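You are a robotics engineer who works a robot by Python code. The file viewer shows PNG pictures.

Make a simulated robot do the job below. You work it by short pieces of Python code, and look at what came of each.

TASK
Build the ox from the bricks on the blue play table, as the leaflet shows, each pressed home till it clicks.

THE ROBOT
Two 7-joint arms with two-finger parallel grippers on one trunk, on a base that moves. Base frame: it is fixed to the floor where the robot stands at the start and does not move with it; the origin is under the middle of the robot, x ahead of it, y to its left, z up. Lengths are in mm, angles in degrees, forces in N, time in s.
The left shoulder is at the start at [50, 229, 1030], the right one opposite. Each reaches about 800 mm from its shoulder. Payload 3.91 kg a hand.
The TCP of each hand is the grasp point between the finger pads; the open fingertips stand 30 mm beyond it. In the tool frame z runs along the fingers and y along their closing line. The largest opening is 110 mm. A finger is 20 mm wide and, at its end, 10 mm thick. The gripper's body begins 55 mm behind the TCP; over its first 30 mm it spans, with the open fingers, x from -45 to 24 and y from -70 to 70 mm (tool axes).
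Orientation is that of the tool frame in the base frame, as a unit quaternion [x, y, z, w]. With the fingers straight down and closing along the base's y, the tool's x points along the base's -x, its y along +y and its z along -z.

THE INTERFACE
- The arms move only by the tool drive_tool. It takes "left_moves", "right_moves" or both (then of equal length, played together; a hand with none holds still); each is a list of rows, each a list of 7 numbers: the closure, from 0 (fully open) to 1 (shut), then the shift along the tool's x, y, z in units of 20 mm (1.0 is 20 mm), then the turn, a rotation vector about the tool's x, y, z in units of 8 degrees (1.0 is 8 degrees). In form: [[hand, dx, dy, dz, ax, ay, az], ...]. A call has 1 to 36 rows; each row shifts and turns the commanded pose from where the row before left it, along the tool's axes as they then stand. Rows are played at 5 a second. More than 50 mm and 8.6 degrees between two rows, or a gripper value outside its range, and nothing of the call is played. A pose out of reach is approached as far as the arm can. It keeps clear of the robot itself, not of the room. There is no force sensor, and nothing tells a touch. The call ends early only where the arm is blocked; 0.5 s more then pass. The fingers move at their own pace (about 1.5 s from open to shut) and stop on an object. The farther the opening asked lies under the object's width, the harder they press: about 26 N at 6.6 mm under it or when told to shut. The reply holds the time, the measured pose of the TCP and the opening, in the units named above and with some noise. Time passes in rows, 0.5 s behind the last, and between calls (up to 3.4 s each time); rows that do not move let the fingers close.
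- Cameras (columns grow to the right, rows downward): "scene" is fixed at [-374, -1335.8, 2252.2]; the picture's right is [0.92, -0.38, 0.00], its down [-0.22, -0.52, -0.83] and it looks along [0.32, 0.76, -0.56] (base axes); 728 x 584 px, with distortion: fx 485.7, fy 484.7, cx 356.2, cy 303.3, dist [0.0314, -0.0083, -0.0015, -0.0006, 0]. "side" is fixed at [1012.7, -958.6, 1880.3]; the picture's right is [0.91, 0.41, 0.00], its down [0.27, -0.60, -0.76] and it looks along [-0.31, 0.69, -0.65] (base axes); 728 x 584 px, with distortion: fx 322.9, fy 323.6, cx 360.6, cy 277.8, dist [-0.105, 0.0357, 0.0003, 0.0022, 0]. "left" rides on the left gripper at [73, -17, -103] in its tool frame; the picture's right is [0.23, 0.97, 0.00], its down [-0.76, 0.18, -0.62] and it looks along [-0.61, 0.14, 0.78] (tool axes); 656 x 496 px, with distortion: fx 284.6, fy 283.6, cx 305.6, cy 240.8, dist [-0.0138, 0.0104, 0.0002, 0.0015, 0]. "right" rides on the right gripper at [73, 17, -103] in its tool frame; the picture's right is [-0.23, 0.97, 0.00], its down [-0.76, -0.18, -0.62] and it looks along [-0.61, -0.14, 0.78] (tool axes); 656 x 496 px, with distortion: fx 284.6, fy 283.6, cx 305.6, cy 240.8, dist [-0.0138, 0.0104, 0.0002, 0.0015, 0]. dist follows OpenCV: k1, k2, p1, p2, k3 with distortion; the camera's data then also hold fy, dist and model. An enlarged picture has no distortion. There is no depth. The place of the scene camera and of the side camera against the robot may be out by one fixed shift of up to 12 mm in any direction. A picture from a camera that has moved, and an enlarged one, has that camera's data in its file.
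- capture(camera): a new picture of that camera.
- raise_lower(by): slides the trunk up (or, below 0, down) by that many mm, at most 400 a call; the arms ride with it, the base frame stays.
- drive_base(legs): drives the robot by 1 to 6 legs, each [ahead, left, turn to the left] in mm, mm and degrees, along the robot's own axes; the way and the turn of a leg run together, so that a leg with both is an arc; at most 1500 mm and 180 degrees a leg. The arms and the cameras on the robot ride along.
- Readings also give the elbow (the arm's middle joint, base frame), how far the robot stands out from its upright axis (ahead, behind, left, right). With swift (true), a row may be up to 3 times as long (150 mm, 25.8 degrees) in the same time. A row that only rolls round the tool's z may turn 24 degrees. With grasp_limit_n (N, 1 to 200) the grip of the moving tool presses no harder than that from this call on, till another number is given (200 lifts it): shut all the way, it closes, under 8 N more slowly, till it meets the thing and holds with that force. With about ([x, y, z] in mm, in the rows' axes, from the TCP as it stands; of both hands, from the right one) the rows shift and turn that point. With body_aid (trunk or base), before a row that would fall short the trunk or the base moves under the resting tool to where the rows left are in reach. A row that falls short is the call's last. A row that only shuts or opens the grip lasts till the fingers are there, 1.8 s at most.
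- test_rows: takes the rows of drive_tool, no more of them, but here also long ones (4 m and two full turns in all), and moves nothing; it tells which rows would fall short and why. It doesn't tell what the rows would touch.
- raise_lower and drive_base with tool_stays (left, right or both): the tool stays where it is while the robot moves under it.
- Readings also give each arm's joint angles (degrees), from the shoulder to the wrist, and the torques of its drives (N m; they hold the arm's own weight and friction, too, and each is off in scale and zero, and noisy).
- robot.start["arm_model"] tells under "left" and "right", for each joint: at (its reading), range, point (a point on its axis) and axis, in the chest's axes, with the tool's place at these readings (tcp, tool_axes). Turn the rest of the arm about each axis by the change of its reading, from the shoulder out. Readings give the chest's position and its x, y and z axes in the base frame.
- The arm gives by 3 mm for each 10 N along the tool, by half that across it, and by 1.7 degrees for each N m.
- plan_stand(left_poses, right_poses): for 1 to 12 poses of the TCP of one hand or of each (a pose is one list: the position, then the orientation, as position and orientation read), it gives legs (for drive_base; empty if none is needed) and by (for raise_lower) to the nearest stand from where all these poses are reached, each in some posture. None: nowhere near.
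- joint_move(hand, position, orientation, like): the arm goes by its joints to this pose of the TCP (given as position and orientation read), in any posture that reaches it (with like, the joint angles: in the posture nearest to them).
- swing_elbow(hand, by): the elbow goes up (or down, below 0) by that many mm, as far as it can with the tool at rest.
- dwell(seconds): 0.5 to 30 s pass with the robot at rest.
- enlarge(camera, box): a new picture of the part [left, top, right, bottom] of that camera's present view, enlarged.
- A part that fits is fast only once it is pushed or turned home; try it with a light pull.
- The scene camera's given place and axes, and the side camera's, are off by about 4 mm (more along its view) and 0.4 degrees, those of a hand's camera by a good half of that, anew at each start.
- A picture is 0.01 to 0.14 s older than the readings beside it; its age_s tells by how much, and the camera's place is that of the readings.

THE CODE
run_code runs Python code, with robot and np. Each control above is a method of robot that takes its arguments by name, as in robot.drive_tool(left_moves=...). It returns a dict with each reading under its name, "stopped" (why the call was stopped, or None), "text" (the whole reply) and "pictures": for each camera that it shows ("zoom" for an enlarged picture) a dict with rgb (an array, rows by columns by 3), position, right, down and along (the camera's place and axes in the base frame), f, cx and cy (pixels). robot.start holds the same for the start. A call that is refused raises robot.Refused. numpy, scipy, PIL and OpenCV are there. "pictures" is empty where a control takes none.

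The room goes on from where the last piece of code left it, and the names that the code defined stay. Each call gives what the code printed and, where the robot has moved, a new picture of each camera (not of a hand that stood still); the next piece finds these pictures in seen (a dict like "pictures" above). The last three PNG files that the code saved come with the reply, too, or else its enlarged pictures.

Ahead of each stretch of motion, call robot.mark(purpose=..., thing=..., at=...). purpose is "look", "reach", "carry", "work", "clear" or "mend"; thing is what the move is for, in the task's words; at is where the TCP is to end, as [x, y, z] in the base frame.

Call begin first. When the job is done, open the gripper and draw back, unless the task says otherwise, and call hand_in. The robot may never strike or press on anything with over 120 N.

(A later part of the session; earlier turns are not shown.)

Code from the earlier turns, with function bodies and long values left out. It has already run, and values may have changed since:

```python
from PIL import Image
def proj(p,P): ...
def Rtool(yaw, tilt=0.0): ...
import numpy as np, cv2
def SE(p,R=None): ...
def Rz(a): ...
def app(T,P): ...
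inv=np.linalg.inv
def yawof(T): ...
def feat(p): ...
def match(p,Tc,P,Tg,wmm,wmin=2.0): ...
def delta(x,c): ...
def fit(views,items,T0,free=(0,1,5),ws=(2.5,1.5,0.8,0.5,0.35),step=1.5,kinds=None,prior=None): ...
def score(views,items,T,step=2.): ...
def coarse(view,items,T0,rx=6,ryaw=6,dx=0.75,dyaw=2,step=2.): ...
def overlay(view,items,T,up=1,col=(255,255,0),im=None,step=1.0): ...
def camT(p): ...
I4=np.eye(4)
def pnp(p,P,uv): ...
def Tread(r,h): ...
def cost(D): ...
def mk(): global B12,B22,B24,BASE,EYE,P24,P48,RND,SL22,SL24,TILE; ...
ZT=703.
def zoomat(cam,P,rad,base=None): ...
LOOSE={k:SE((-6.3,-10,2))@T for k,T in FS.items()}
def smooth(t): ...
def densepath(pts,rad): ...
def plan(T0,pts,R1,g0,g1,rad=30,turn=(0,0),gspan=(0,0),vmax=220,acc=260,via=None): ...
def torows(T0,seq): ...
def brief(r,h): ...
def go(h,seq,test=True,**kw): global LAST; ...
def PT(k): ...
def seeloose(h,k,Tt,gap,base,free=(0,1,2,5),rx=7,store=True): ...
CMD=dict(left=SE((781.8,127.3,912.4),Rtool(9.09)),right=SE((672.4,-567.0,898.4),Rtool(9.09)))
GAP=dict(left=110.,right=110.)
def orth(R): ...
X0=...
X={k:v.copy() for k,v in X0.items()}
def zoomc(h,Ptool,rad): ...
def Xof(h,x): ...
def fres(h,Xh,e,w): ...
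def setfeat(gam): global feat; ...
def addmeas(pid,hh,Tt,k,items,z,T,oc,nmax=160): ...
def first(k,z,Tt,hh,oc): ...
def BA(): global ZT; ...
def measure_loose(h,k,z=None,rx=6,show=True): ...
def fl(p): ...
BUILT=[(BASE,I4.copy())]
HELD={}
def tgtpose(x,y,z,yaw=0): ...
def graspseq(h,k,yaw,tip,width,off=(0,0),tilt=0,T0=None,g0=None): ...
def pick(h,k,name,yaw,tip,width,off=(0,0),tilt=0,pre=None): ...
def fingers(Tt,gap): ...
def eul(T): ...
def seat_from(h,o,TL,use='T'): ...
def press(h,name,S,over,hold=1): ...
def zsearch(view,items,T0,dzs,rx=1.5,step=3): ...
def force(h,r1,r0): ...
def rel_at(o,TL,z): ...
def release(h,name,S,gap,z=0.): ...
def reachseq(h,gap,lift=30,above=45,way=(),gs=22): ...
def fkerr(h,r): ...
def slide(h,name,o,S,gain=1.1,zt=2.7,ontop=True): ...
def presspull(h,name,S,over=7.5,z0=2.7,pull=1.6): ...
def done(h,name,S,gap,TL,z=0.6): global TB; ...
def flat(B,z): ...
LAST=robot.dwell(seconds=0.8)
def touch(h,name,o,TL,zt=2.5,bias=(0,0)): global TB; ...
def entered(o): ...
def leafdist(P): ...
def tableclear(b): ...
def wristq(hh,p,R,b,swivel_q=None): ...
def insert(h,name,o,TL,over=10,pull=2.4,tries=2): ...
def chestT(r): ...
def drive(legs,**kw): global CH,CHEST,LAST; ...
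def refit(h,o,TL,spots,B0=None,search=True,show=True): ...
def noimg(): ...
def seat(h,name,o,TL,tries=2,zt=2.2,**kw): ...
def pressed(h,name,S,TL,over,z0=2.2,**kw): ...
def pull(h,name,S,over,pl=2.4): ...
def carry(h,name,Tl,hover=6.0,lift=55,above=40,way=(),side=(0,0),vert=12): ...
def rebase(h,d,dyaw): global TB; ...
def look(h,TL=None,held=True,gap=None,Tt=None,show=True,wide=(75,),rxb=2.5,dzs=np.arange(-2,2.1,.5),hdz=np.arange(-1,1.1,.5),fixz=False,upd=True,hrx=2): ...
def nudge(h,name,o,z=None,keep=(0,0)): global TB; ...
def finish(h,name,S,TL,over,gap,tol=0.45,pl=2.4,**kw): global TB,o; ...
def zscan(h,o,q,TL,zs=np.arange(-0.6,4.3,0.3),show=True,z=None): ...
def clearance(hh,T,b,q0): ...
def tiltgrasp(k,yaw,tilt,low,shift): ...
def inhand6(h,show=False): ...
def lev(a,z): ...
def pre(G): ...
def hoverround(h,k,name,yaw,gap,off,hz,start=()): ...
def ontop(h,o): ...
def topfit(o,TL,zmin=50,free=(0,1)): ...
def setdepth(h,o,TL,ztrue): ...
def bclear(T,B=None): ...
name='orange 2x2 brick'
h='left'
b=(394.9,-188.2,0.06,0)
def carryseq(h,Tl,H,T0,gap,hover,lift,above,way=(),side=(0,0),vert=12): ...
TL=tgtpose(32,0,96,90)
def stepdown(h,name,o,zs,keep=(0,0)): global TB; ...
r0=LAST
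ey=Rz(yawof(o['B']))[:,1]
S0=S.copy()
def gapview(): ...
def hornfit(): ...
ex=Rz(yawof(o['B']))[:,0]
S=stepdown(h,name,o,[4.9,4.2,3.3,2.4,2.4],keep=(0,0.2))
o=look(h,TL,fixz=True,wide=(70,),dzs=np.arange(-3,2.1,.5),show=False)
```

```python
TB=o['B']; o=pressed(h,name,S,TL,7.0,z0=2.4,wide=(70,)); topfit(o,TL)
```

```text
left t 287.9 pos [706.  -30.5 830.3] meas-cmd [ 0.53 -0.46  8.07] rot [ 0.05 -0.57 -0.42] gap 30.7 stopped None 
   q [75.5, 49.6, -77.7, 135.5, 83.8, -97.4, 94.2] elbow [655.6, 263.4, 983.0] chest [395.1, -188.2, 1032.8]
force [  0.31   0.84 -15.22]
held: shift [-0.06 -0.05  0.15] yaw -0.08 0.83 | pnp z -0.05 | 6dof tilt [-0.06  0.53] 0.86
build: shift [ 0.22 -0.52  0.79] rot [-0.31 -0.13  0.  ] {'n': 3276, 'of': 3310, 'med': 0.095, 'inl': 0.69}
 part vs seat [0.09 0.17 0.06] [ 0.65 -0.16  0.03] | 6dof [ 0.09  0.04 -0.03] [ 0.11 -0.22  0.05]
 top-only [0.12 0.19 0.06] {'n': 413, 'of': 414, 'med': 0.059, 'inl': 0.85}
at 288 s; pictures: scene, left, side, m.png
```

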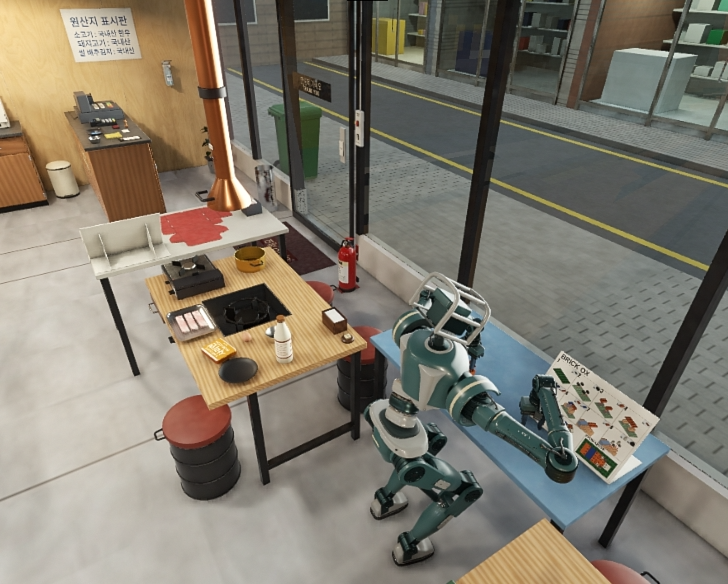

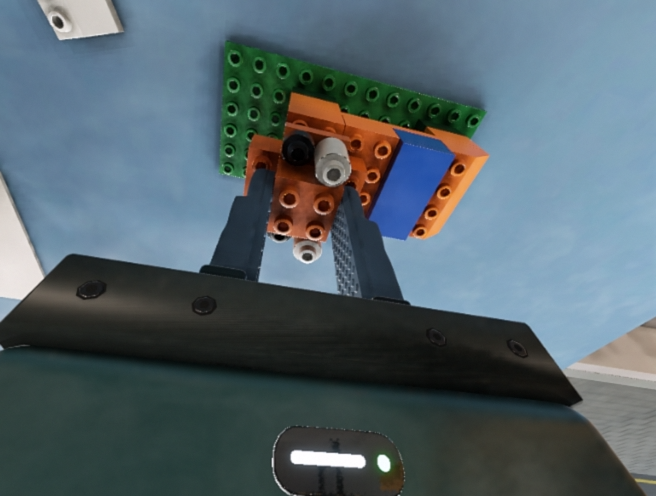

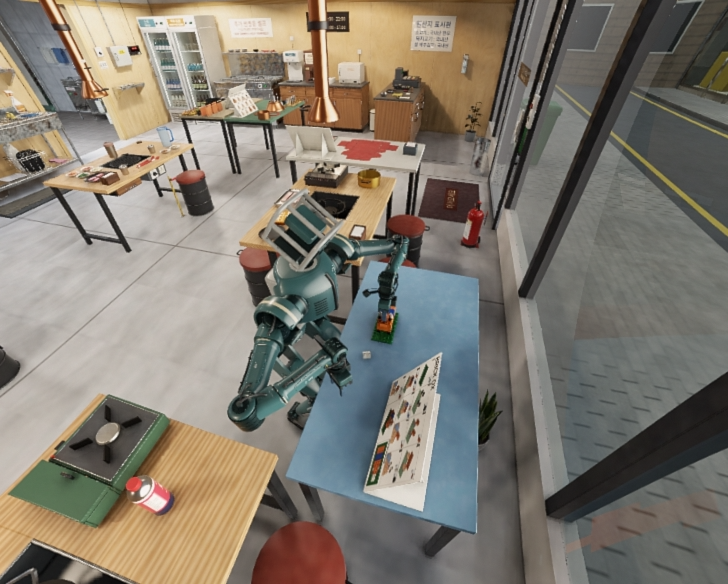

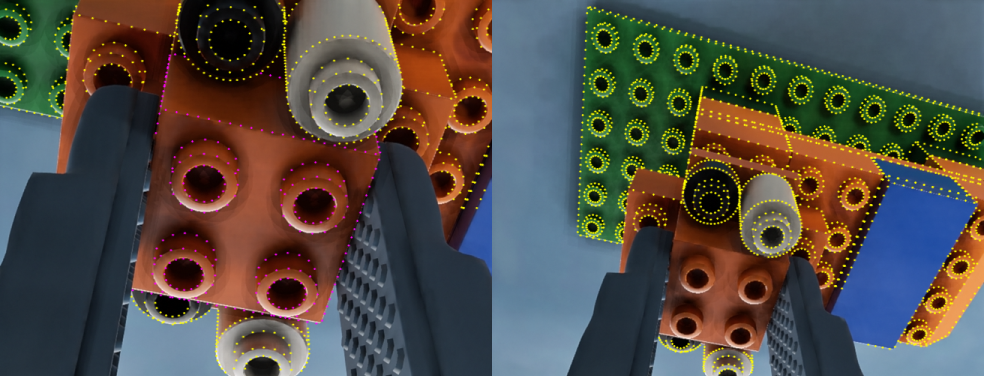

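```python
Bp=o['B'].copy(); TB=Bp
pull(h,name,S,7.0,pl=2.4)
o=look(h,TL,wide=(70,),dzs=np.arange(-2,3.6,.5),show=False)
qR=np.array(LAST['right_joint angles']); qL=np.array(LAST['left_joint angles'])
TBf=flat(Bp,ZT+0.1); ps=app(TBf,[[60,0,89.6+36]])[0]
for hh,q0,path in [('right',qR,[((690,-300,800),0),((687,-188,760),-60.8),((687,-188,735),-60.8),((695,-130,850),20),(ps,99.6)]),('left',qL,[((695,-110,850),-110),((687,-188,760),-240.8),((687,-188,735),-240.8),((695,-130,850),-160),(ps,-80.4)])]:
    q=q0
    for p_,ya in path:
        q,e,cl,W=clearance(hh,SE(p_,Rtool(ya,0)),b,q); print(hh,np.round(p_),ya,np.round(q),round(e,2),cl,np.round(W[3]))
```

```text
left t 289.0 pos [706.8 -30.4 831.4] meas-cmd [ 1.33 -0.36 -0.23] rot [ 0.48 -0.19 -0.3 ] gap 30.7 stopped None 
   q [75.6, 49.8, -77.3, 135.5, 84.4, -97.3, 94.2] elbow [655.6, 264.7, 982.1] chest [396.7, -187.8, 1032.7]
held: shift [-0.01 -0.01  0.05] yaw -0.06 0.85 | pnp z -0.15 | 6dof tilt [-0.01  0.51] 0.86
build: shift [-0.09  0.23  2.42] rot [ 0.13  0.03 -0.01] {'n': 3242, 'of': 3286, 'med': 0.091, 'inl': 0.69}
 part vs seat [0.13 0.13 0.11] [ 0.52 -0.19 -0.02] | 6dof [ 0.12  0.02 -0.  ] [ 0.01 -0.19  0.02]
right [ 690 -300  800] 0 [  68.   39.  -78.  134.   77. -100.   92.] 0.0 [161, 228, 185, 263] [ 683. -596.  941.]
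right [ 687 -188  760] -60.8 [  57.   15.  -77.  119.   63. -108.  157.] 0.0 [123, 172, 174, 239] [ 702. -476.  866.]
right [ 687 -188  735] -60.8 [  55.   16.  -79.  118.   59. -105.  156.] 0.0 [113, 174, 162, 229] [ 695. -481.  857.]
right [ 695 -130  850] 20 [  76.    3.  -77.  110.   81. -106.   84.] 0.0 [174, 175, 229, 304] [ 748. -415.  959.]
right [710. -57. 825.] 99.6 [ 79.  -8. -84.  94.  80. -98.   1.] 0.0 [222, 180, 246, 226] [ 744. -354.  976.]
left [ 695 -110  850] -110 [  81.   31.  -79.  130.   88. -100.  -12.] 0.0 [189, 274, 238, 293] [717. 186. 990.]
left [ 687 -188  760] -240.8 [ 100.   10. -114.  119.   88.  -66. -133.] 0.01 [145, 214, 174, 137] [ 750.   79. 1074.]
left [ 687 -188  735] -240.8 [  97.    9. -117.  118.   84.  -64. -133.] 0.0 [136, 202, 162, 125] [ 752.   73. 1059.]
left [ 695 -130  850] -160 [ 114.   24. -110.  128.  102.  -69.  -63.] 0.0 [191, 267, 229, 221] [ 712.  152. 1142.]
left [710. -57. 825.] -80.4 [ 116.   38. -121.  132.   97.  -66.    7.] 0.0 [201, 279, 246, 332] [ 678.  217. 1135.]
at 289 s; pictures: scene, side, m.png
```

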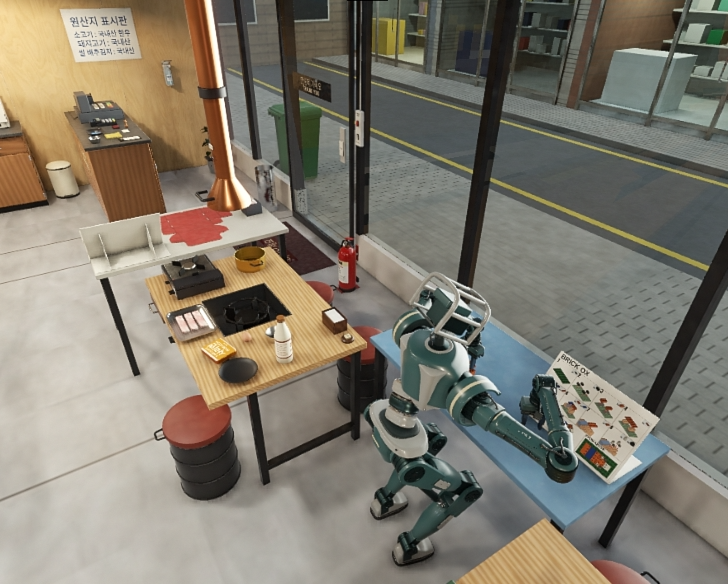

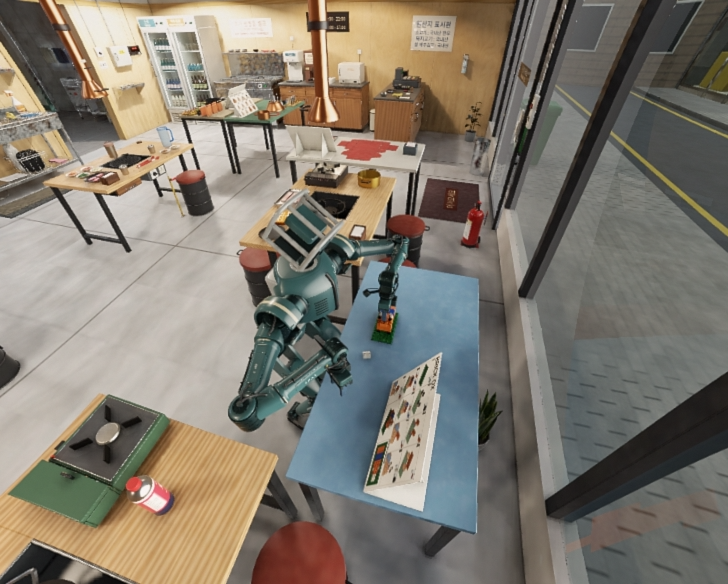

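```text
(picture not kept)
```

```python
seq=[(SE(p_,Rtool(ya,0)),46) for p_,ya in [((690,-300,800),0),((687,-188,760),-60.8),((687,-188,733),-60.8),((690,-180,850),-20),((695,-130,860),40),(ps+[0,0,30],99.6),(ps,99.6)]]
rows=torows(CMD['right'],seq)
t=robot.test_rows(right_moves=np.array(rows).tolist()); print(t['text'])
```

```text
right hand would fall short: row 6, 7 (row 6: the arm would meet the other arm; short by 45.0 mm and 36.0 degrees; no clear posture reaches the last pose from here; it does with the base 71.0 mm ahead and 71.0 to the left; it does with the tool turned by [15.0, 2.0, 0.0] degrees about the base axes; with body_aid the robot looks for a place from which the rows are in reach)
at 289 s; pictures: scene, side
```

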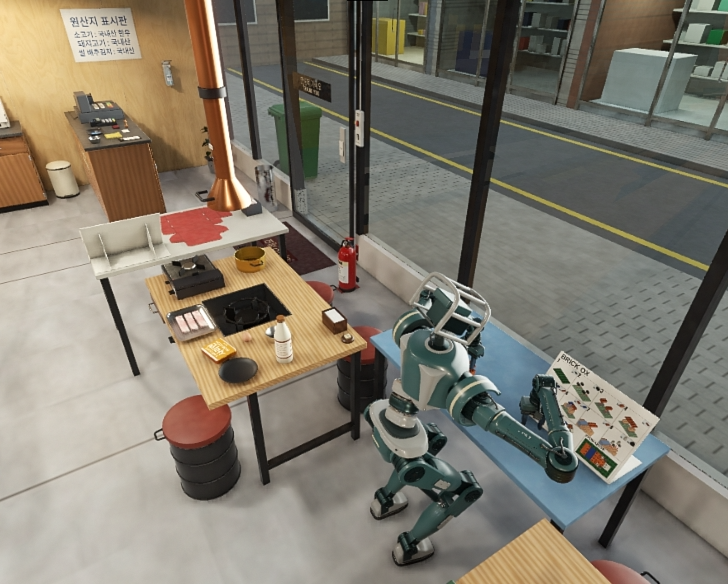

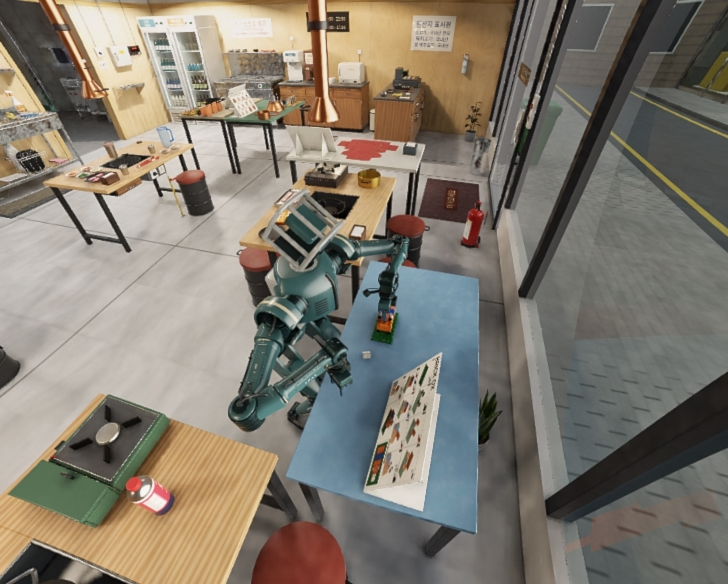

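```python
PL=SE((730,215,885),Rtool(10,0))
sl=[(SE((0,0,55))@S,44)]+[(PL,100)]*6
t=robot.test_rows(right_moves=np.array(rows).tolist(),left_moves=np.array(torows(CMD['left'],sl)).tolist()); print(t['text'])
q,e,cl,W=clearance('left',PL,b,qL); print(np.round(q),e)
assert 'short' not in t['text'] or 'no row' in t['text'].lower()
TB=flat(Bp,ZT+0.1); YB=yawof(TB); print(TB[:3,3],YB)
done(h,name,S,41,TL,z=0.0)
robot.mark(purpose='clear',thing=name,at=fl(PL[:3,3]))
seq=plan(CMD[h],[CMD[h][:3,3]+[0,0,60],PL[:3,3]],PL[:3,:3],GAP[h],109,rad=[(28,70)],turn=(30,0),gspan=(35,0))
r=go(h,seq)
```

```text
every row is in reach
[ 81.  90. -72. 121.  95. -98.  41.] 0.00020556873477021952
[700.06   1.72 699.27] -80.36738739561227
left t 289.7 pos [704.5 -29.9 830.1] meas-cmd [-0.97  0.14  0.87] rot [ 0.05 -0.57 -0.3 ] gap 41.0 stopped None 
   q [75.6, 49.5, -77.7, 135.5, 83.9, -97.6, 94.5] elbow [655.7, 263.7, 983.2] chest [396.6, -187.8, 1032.8]
left t 292.4 pos [728.9 213.9 884.9] meas-cmd [-1.1 -1.1 -0.1] rot [ 0.25 -0.21 -0.21] gap 106.9 stopped None 
   q [74.0, 90.5, -65.4, 121.2, 94.6, -97.0, 41.1] elbow [463.6, 351.0, 1035.9] chest [396.6, -187.8, 1032.8]
at 292 s; pictures: scene, left, side
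```

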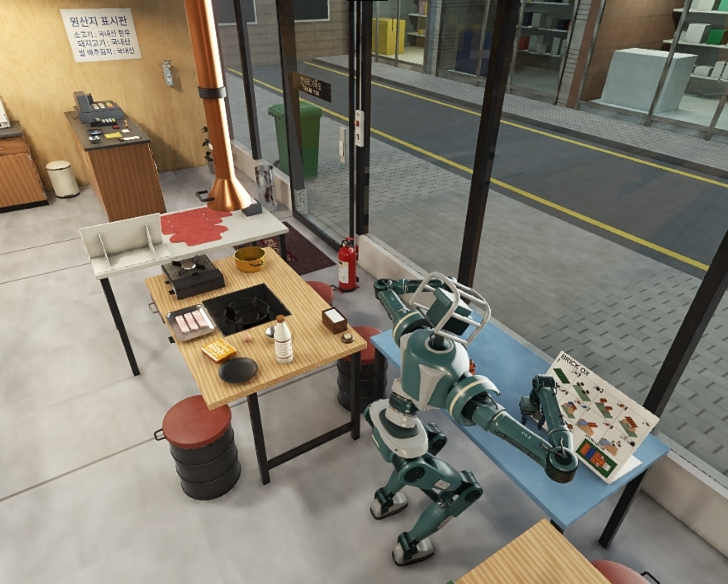

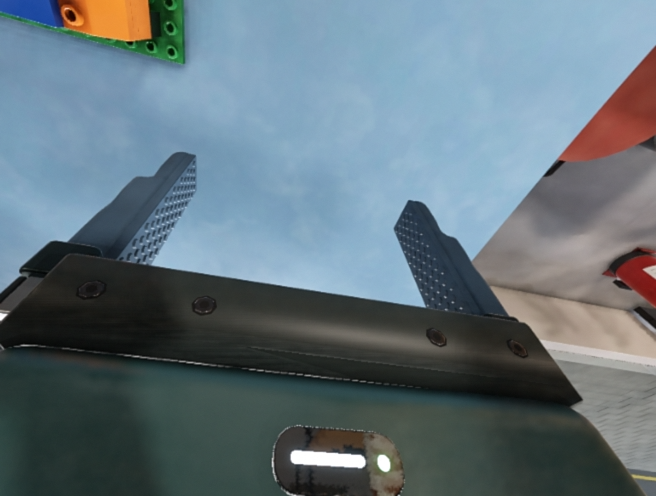

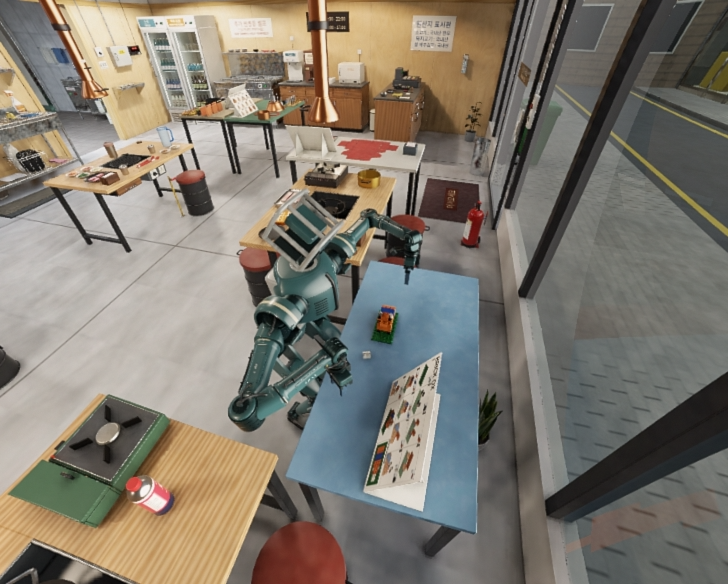

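```python
h='right'; name='white 2x2 slope'
TB[:3,3]+=[-2.2,-0.1,0]; LOOSE['wsl'][:3,3]+=[-1.5,0,0]
ya=yawof(LOOSE['wsl'])-180
G,T=graspseq(h,'wsl',ya,30,31.6,(-3.5,0)); p=G[:3,3]
seq=plan(CMD[h],[p+[0,-10,45],p],G[:3,:3],GAP[h],46,rad=[(80,30)],turn=(0,14))
def camclear(T):
    c=app(inv(TB)@T,[X0[h][:3,3]])[0]; return np.linalg.norm(np.maximum(np.abs(c-[0,0,60])-[80,32,60],0))-35
print(len(seq),min(bclear(T_) for T_,g in seq),min(camclear(T_) for T_,g in seq),bclear(SE((0,0,-26))@G),camclear(SE((0,0,-26))@G))
q=qR; mins=[]
for T_,g in seq:
    q,e,cl,W=clearance(h,T_,b,q); mins.append(cl)
print(np.min(mins,0),np.round(q)); assert np.min(mins)>50 and camclear(SE((0,0,-26))@G)>15 and bclear(SE((0,0,-26))@G)>15
robot.mark(purpose='reach',thing=name,at=fl(p))
r=go(h,seq+[seq[-1]])
T,v=measure_loose(h,'wsl')
```

```text
19 75.31818302657821 21.345223340033122 69.72259338160165 5.249027233440195
[124 178 175 240] [ 68.  16. -87. 120.  70. -97. 162.]
Traceback (most recent call last):
  File "code144", line 12, in <module>
    print(np.min(mins,0),np.round(q)); assert np.min(mins)>50 and camclear(SE((0,0,-26))@G)>15 and bclear(SE((0,0,-26))@G)>15
                                              ^^^^^^^^^^^^^^^^^^^^^^^^^^^^^^^^^^^^^^^^^^^^^^^^^^^^^^^^^^^^^^^^^^^^^^^^^^^^^^^
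AssertionError
at 292 s; pictures: none, as the robot has not moved
```

```python
def ptclear(P):
    P=app(inv(TB),P); m=1e9
    for p_,t in BUILT:
        Q=app(inv(t),P); d=np.maximum(np.abs(Q-[0,0,(p_.h+4.2)/2])-[p_.nx*8,p_.ny*8,(p_.h+4.2)/2],0); m=min(m,np.linalg.norm(d,axis=1).min())
    return m
Gp=SE((0,0,-26))@G; Tc=Gp@X0[h]
print(app(inv(TB),[Tc[:3,3]]),ptclear(np.array([Tc[:3,3]])))
box=np.array([(x,y,z) for x in np.linspace(-45,45,7) for y in np.linspace(-25,25,5) for z in(-35,-15,5)])
print('box',ptclear(app(Tc,box)), app(inv(TB)@Tc,box).min(0))
r=robot.capture(camera='side')['pictures']['side']
c=CMD['left']@X0['left']; uv=proj(r,np.array([c[:3,3]])) if True else None; print(uv)
u,v_=np.ravel(uv)[:2]
z=robot.enlarge(camera='side',box=[u-40,v_-32,u+40,v_+32]); Image.fromarray(z['pictures']['zoom']['rgb']).save('a.png')
c=CMD['right']@X0['right']; r=robot.capture(camera='side')['pictures']['side']; u,v_=np.ravel(proj(r,np.array([c[:3,3]])))[:2]
z=robot.enlarge(camera='side',box=[u-45,v_-36,u+45,v_+36]); Image.fromarray(z['pictures']['zoom']['rgb']).save('b.png')
```

```text
[[109.83 -53.08 136.9 ]] 72.02984348507698
box 31.20298005125365 [  63.67 -102.45  117.42]
[[392.78 255.38]]
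at 292 s; pictures: a.png, b.png
```

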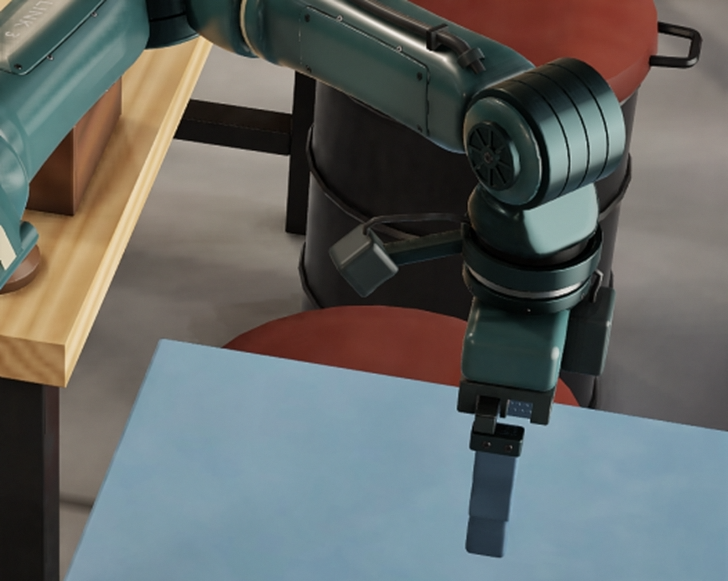

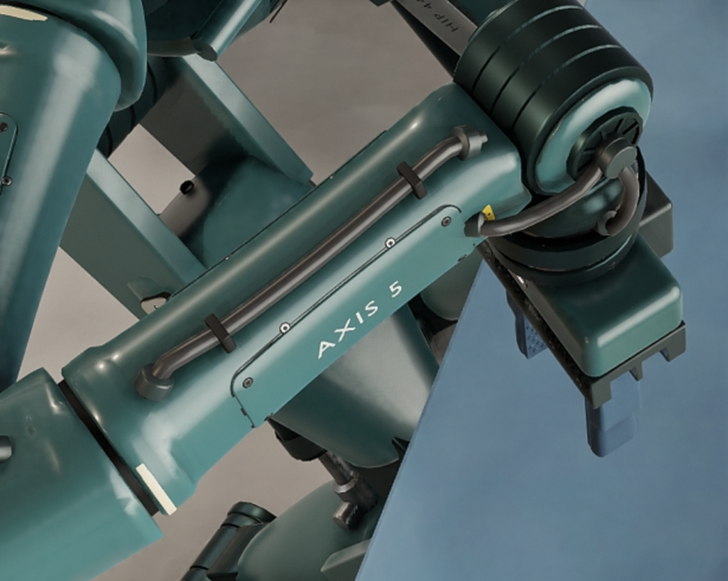

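```python
robot.mark(purpose='reach',thing=name,at=fl(p))
r=go(h,seq+[seq[-1]])
T,v=measure_loose(h,'wsl')
```

```text
right t 297.3 pos [ 686.  -188.3  760. ] meas-cmd [ 0.89 -0.29  0.83] rot [ 0.08  0.35 -0.01] gap 46.7 stopped None 
   q [69.3, 16.5, -88.1, 119.8, 70.9, -95.9, 162.7] elbow [728.5, -485.2, 924.0] chest [395.4, -188.3, 1028.7]
wsl [ 685.36 -184.44  699.17] 118.9 {'n': 252, 'of': 252, 'med': 0.082, 'inl': 0.84} moved [1.96 0.51] | free z [ 685.44 -184.66  698.68] {'n': 251, 'of': 252, 'med': 0.059, 'inl': 0.88}
at 297 s; pictures: scene, right, side, m.png
```

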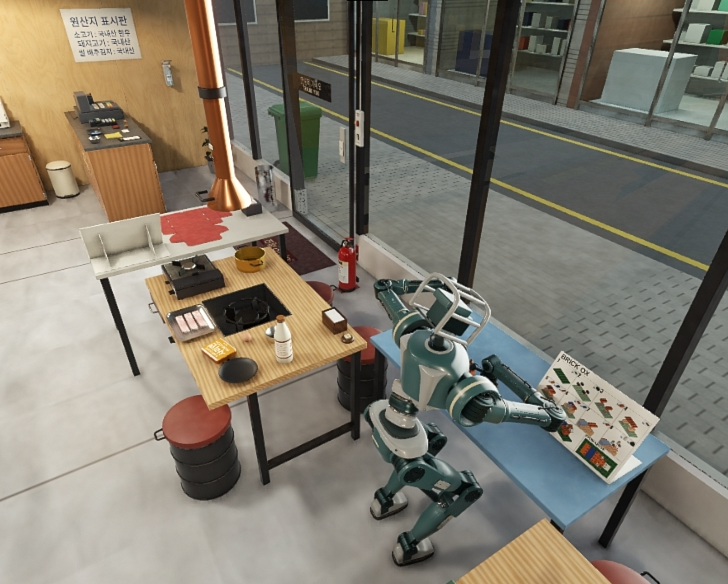

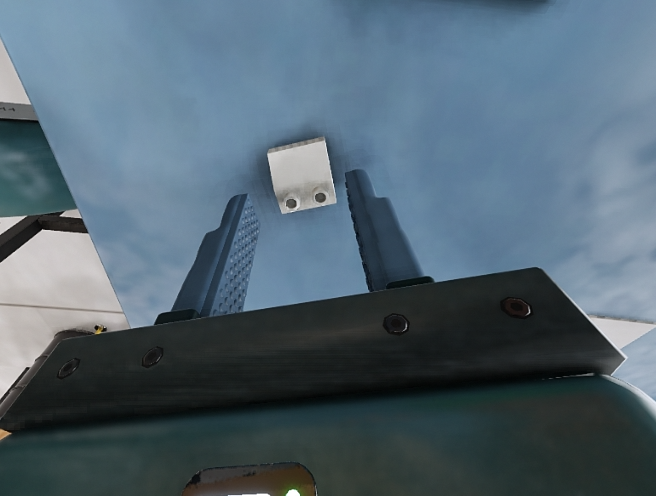

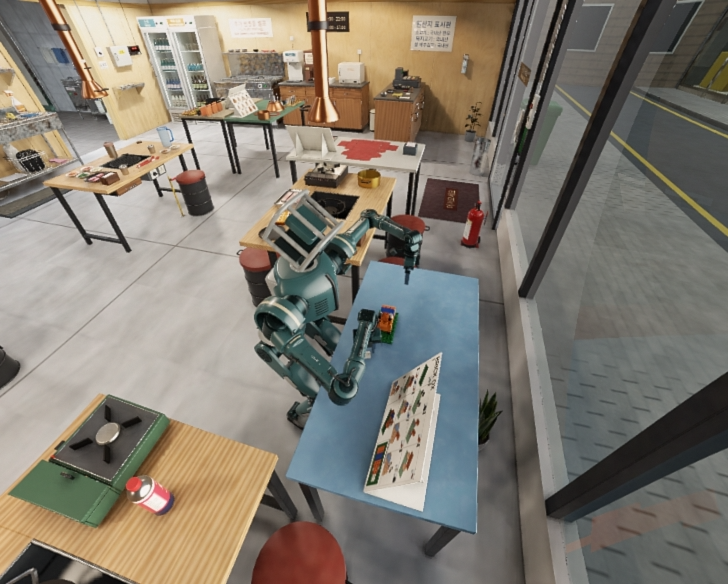

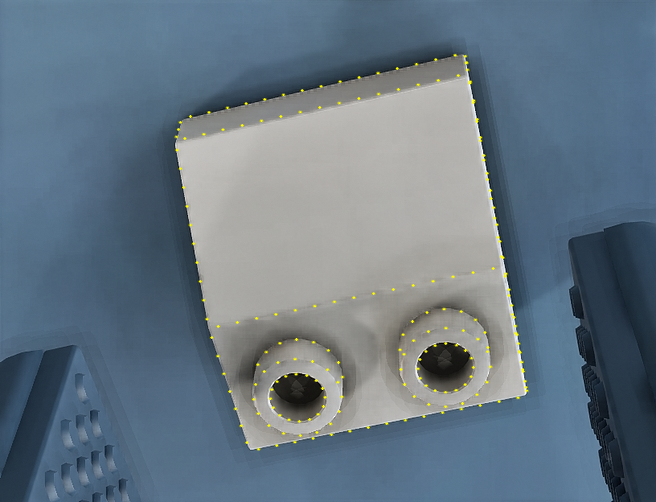

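```python
ya=yawof(LOOSE['wsl'])-180; G,T=graspseq(h,'wsl',ya,4.5,31.6,(-3.5,0)); H=inv(G)@T
TB[:3,3]+=[1.2,0,0]
TL=tgtpose(64,0,89.6,0)
seq=carryseq(h,TL,H,G,22.6,hover=7,lift=125,above=42,side=(4,0),vert=14)
pp=np.array([(x,y,z) for x in(-15.8,0,15.8) for y in(-15.8,0,15.8) for z in(0,10)])
q=np.array(LAST['right_joint angles']); res=[]
for T_,g in seq:
    q,e,cl,W=clearance(h,T_,b,q); res.append((min(cl),bclear(T_),ptclear(app(T_@X0[h],box)),ptclear(app(T_@H,pp))))
print(len(seq)); print(np.round(res[::2],1), np.round(res[-1],1), np.round(q))
assert np.min(res,0)[:3].min()>15 and np.min(res,0)[3]>3
r=pick(h,'wsl',name,ya,4.5,31.6,(-3.5,0))
carry(h,name,TL,hover=7,lift=125,above=42,side=(4,0),vert=14)
o=look(h,TL,wide=(70,),rxb=4,dzs=np.arange(-2.5,2.6,.5))
```

```text
25
[[116.   72.4  35.   65. ]
 [131.   71.1  48.5  67.7]
 [157.   70.5  69.7  76.3]
 [178.   69.5  97.3  87.6]
 [183.   79.3 123.8  95.3]
 [173.   86.9 149.   87.2]
 [167.   91.  169.9  77.2]
 [173.   97.6 183.7  67.4]
 [190.  102.4 189.6  57.3]
 [193.  103.4 188.7  45.1]
 [193.  102.6 180.3  28.2]
 [193.   94.1 163.2   8.7]
 [188.   70.7 142.8   4.2]] [188.   70.7 142.8   4.2] [ 84.  -7. -86.  95.  84. -95.   2.]
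right t 299.2 pos [ 686.8 -187.9  733.9] meas-cmd [-0.25 -0.4   0.23] rot [0.08 0.35 0.08] gap 30.8 stopped None 
   q [66.9, 16.7, -90.5, 117.8, 67.3, -93.7, 161.8] elbow [726.0, -489.3, 909.3] chest [395.4, -188.3, 1028.7]
right t 305.1 pos [710.6 -62.1 830.4] meas-cmd [ 0.75 -0.13  0.03] rot [-0.3  -0.35  0.23] gap 30.8 stopped None 
   q [82.7, -6.7, -85.9, 94.8, 83.3, -95.1, 1.4] elbow [749.4, -362.0, 993.0] chest [396.2, -187.6, 1031.7]
held: shift [-0.67  0.1  -0.28] yaw -0.02 0.8 | pnp z -0.48 | 6dof tilt [-0.53 -0.52] 0.75
build: shift [ 0.65  1.14 -0.21] rot [ 0.21 -0.07  0.35] {'n': 1632, 'of': 1664, 'med': 0.092, 'inl': 0.71}
 part vs seat [ 2.79 -1.1   6.86] [-0.21  0.07 -0.37] | 6dof [ 2.72 -1.16  6.59] [-0.74 -0.46 -0.01]
at 305 s; pictures: scene, right, side, m.png
```

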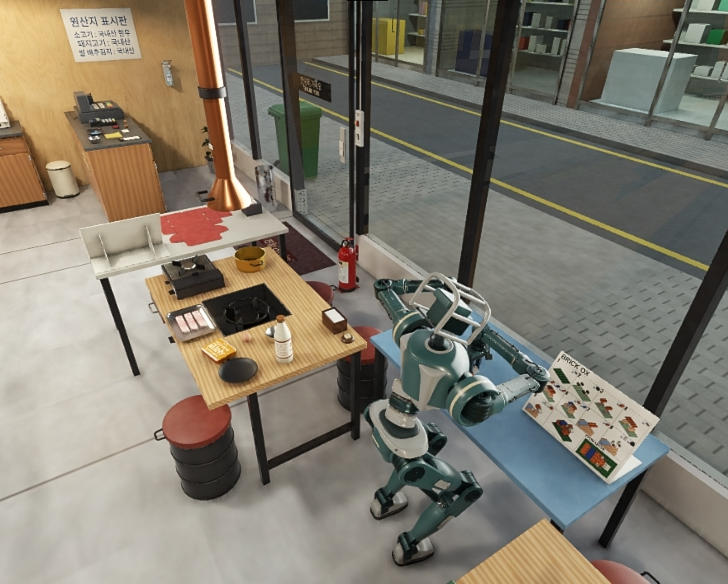

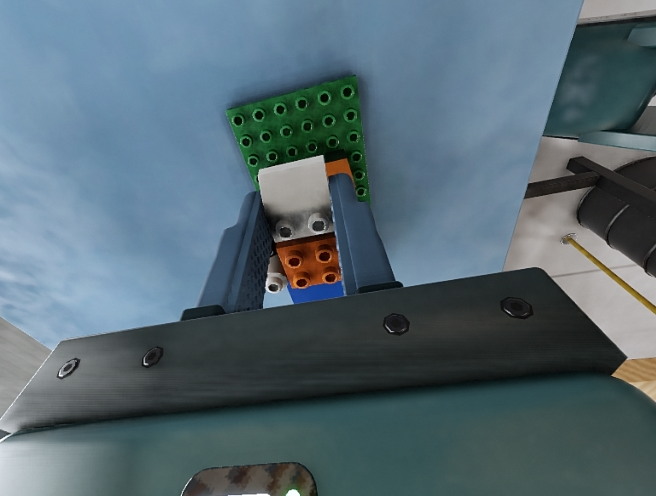

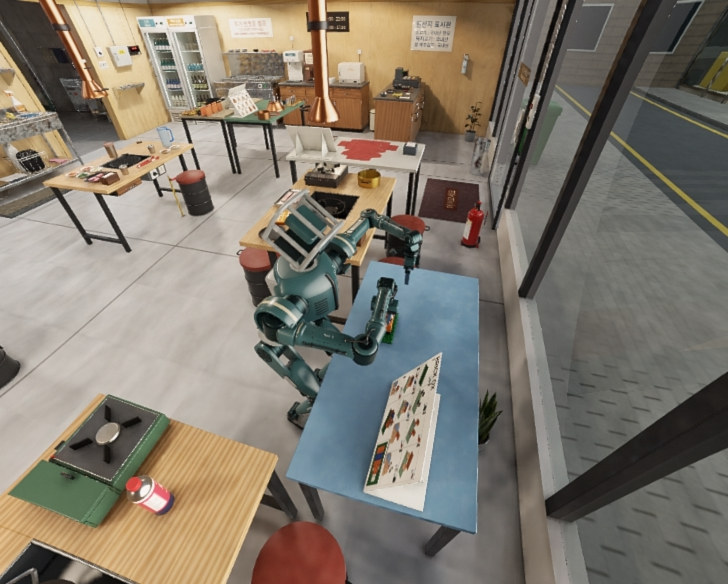

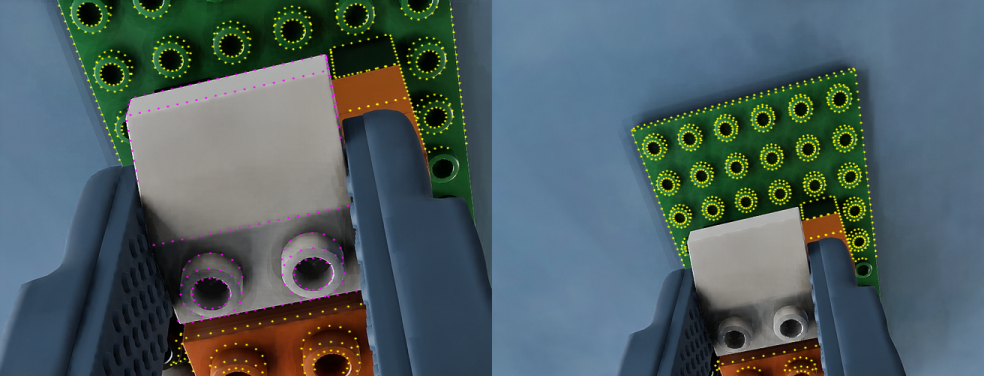

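```python
o['E'][:3,:3]=Rz(0.17)@o['E'][:3,:3]
nudge(h,name,o,z=5.2,keep=(0.15,0))
o=look(h,TL,wide=(70,)); topfit(o,TL)
```

```text
right t 306.0 pos [712.5 -60.5 829.2] meas-cmd [ 2.03 -1.31  0.49] rot [-0.3  -0.35  0.43] gap 30.8 stopped None 
   q [82.5, -7.2, -86.0, 94.1, 83.2, -94.9, 1.3] elbow [751.3, -357.3, 994.0] chest [396.2, -187.6, 1031.7]
held: shift [ 0.   -0.01 -0.02] yaw -0.02 0.82 | pnp z -0.22 | 6dof tilt [-0.56 -0.73] 0.74
build: shift [-0.06 -0.03 -0.18] rot [ 0.02 -0.09  0.21] {'n': 1629, 'of': 1665, 'med': 0.097, 'inl': 0.7}
 part vs seat [ 0.36 -0.18  5.25] [-0.23  0.16 -0.4 ] | 6dof [ 0.3  -0.23  4.94] [-0.79 -0.56 -0.06]
 top-only [ 1.07 -0.16  5.24] {'n': 97, 'of': 97, 'med': 0.055, 'inl': 0.92}
at 306 s; pictures: scene, side, m.png
```

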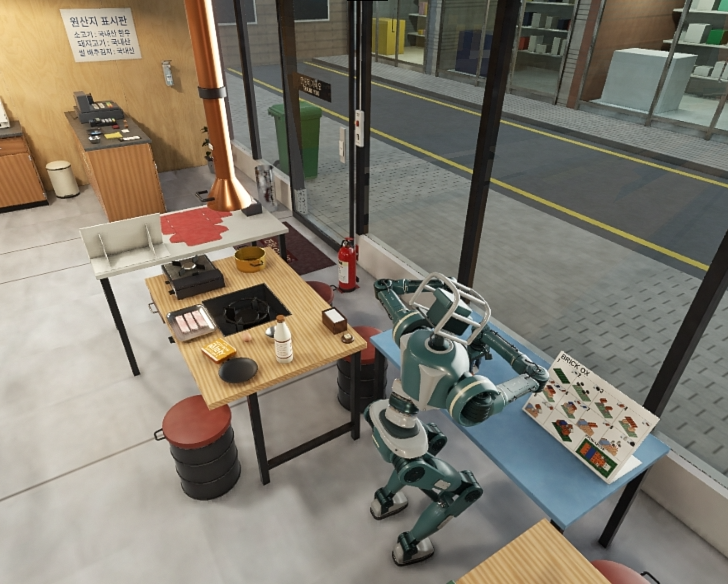

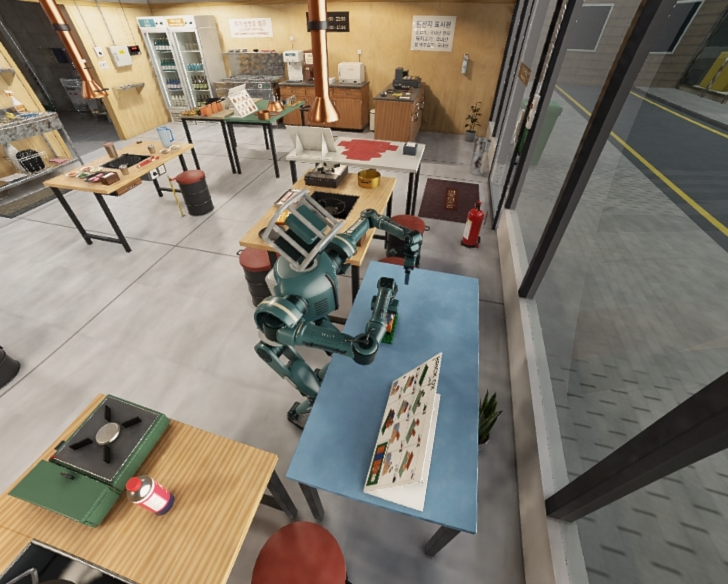

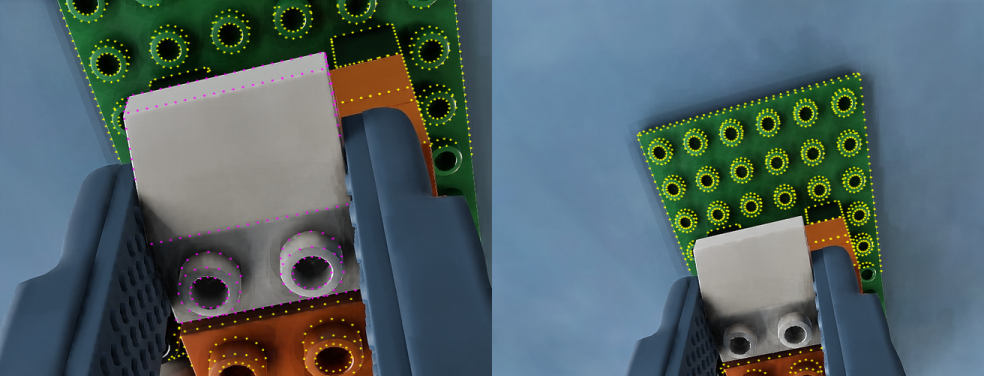

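```python
def headlook(o,show=True):
    Tt=o['Tt']; Tc=Tt@X[h]; ocb=o['vs'][0][2]
    z=zoomc(h,app(inv(Tt)@o['B'],[[38,0,115]])[0],30); v=(z,Tc,ocb)
    top=[(q,t) for q,t in BUILT if t[2,3]>90]; rest=[(o['B']@t,q.sol) for q,t in BUILT if not t[2,3]>90]
    vv=(z,Tc,ocb+rest)
    Bh=zsearch(vv,top,o['B'],[0],rx=2)
    Bh,i=fit([vv],top,Bh,free=(0,1),ws=(0.8,0.6,0.4,0.3),step=1)
    E=inv(Bh@SE(TL[:3,3]))@o['T']; print('head xy',E[:3,3],eul(E),i)
    B2,i=fit([vv],top,Bh,free=(0,1,2,5),ws=(0.6,0.4,0.3),step=1)
    E2=inv(B2@SE(TL[:3,3]))@o['T']; print('head xyz',E2[:3,3],eul(E2),i)
    B3,i=fit([v,v]+o['vs'][1:],BUILT,Bh,free=range(6),ws=(0.8,0.5,0.4,0.3),step=1.5)
    E3=inv(B3@SE(TL[:3,3]))@o['T']; print('all',E3[:3,3],eul(E3),i)
    if show: Image.fromarray(np.hstack([z['rgb'],overlay(o['v1'][:0]+(z,Tc,fingers(Tt,LAST[h+'_finger_gap'])),[(PT(HELD[h][0]),I4)],o['T'],1,col=(255,0,255),im=overlay(v,BUILT,B3,1,step=1.5),step=1.5)])).save('m.png')
    return B3,E3
B3,E3=headlook(o)
```

```text
head xy [ 0.96 -0.2   5.25] [-0.23  0.16 -0.4 ] {'n': 294, 'of': 294, 'med': 0.06, 'inl': 0.82}
head xyz [ 1.14 -0.15  5.43] [-0.23  0.16 -0.21] {'n': 294, 'of': 294, 'med': 0.066, 'inl': 0.84}
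all [ 0.83 -0.18  5.03] [-0.25  0.52 -0.37] {'n': 1782, 'of': 1790, 'med': 0.083, 'inl': 0.76}
at 306 s; pictures: m.png
```

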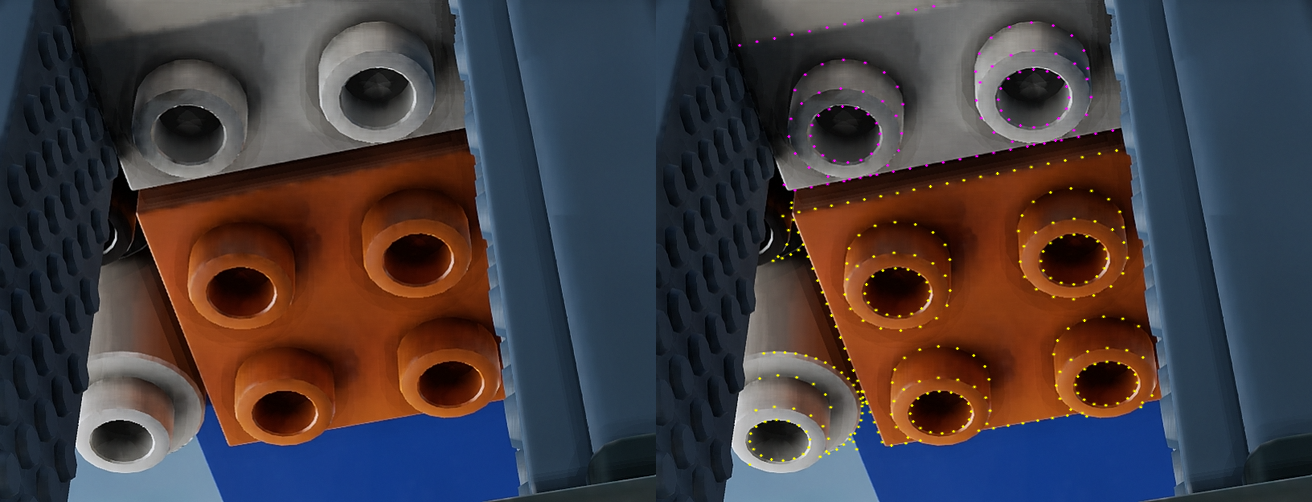

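```python
o['B']=B3; o['E']=E3.copy(); o['E'][:3,:3]=Rz(0.2)@E3[:3,:3]; r0=LAST
S=stepdown(h,name,o,[5.0,4.7,4.0,3.2,2.4,2.4],keep=(-0.05,0))
o=look(h,TL,wide=(70,),show=False); B3,E3=headlook(o); print(force(h,LAST,r0))
```

```text
right t 307.3 pos [710.8 -58.2 826.7] meas-cmd [0.31 0.09 0.62] rot [-0.48 -0.04  0.18] gap 30.8 stopped None 
   q [82.4, -7.7, -86.3, 93.3, 83.2, -95.1, 0.5] elbow [745.3, -356.8, 992.9] chest [396.1, -187.7, 1031.8]
held: shift [-0.   -0.01 -0.02] yaw 0.00 0.79 | pnp z -0.22 | 6dof tilt [-0.46 -0.57] 0.8
build: shift [-0.55  0.64 -0.23] rot [ 0.23  0.39 -0.28] {'n': 1640, 'of': 1652, 'med': 0.098, 'inl': 0.73}
 part vs seat [-0.16  0.02  3.06] [-0.48  0.12  0.08] | 6dof [-0.24 -0.    2.75] [-0.93 -0.44  0.36]
head xy [-0.18  0.04  3.06] [-0.48  0.12  0.08] {'n': 267, 'of': 267, 'med': 0.056, 'inl': 0.84}
head xyz [-0.28  0.13  2.95] [-0.48  0.12  0.21] {'n': 267, 'of': 267, 'med': 0.054, 'inl': 0.87}
all [-0.21  0.04  3.03] [-0.51  0.09  0.11] {'n': 1735, 'of': 1744, 'med': 0.08, 'inl': 0.77}
[-0.39 -0.2  -1.37]
at 307 s; pictures: scene, side, m.png
```

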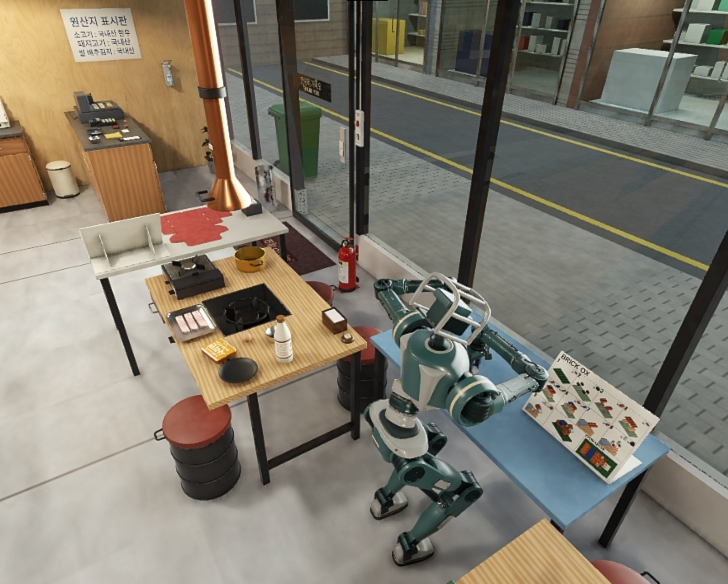

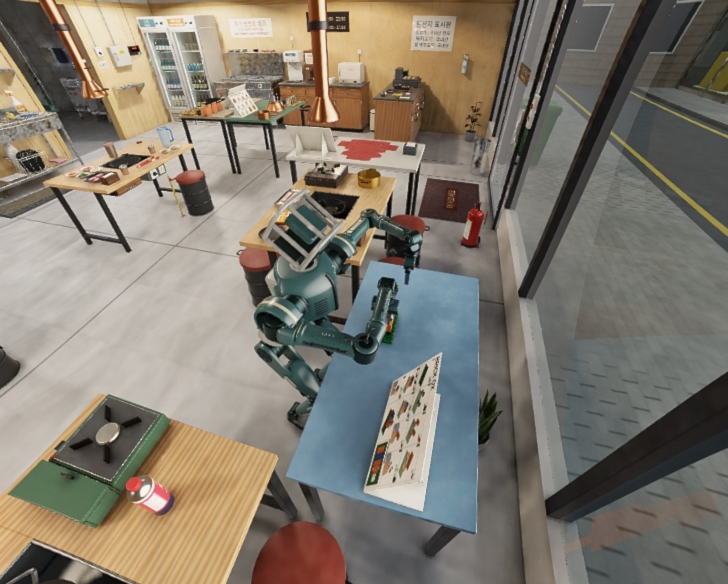

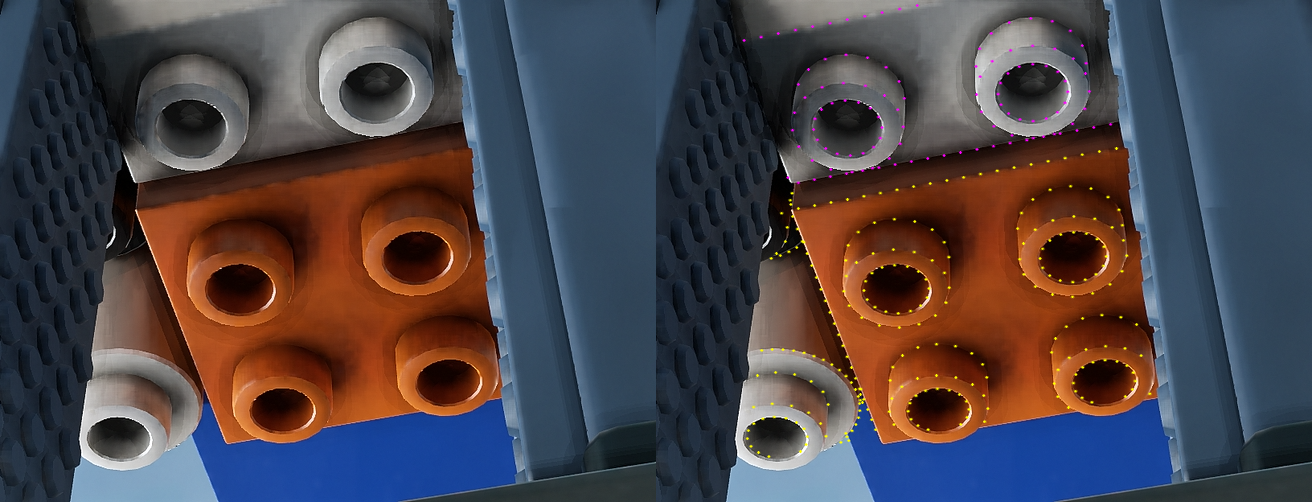

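```python
TB=B3; o=pressed(h,name,S,TL,5.0,z0=2.4,wide=(70,),show=False); B3,E3=headlook(o)
```

```text
right t 308.2 pos [710.5 -58.1 823.7] meas-cmd [0.01 0.19 5.02] rot [-0.16 -0.01  0.18] gap 30.8 stopped None 
   q [82.1, -7.6, -86.7, 93.4, 82.6, -94.7, 0.6] elbow [749.0, -356.0, 990.5] chest [395.7, -188.0, 1031.9]
force [ -0.06   0.76 -10.35]
held: shift [ 0.02 -0.01  0.02] yaw -0.03 0.79 | pnp z -0.18 | 6dof tilt [-0.48 -0.62] 0.75
build: shift [ 0.11 -0.45  0.86] rot [-0.25 -0.03  0.06] {'n': 1602, 'of': 1610, 'med': 0.094, 'inl': 0.74}
 part vs seat [-0.27  0.01 -0.23] [-0.26  0.11  0.02] | 6dof [-0.37 -0.02 -0.58] [-0.75 -0.51  0.37]
head xy [-0.28  0.05 -0.23] [-0.26  0.11  0.02] {'n': 230, 'of': 232, 'med': 0.054, 'inl': 0.86}
head xyz [-0.24  0.09 -0.19] [-0.26  0.11  0.12] {'n': 229, 'of': 232, 'med': 0.05, 'inl': 0.85}
all [-0.27  0.02 -0.22] [-0.3   0.1   0.05] {'n': 1630, 'of': 1643, 'med': 0.086, 'inl': 0.76}
at 308 s; pictures: scene, right, side, m.png
```

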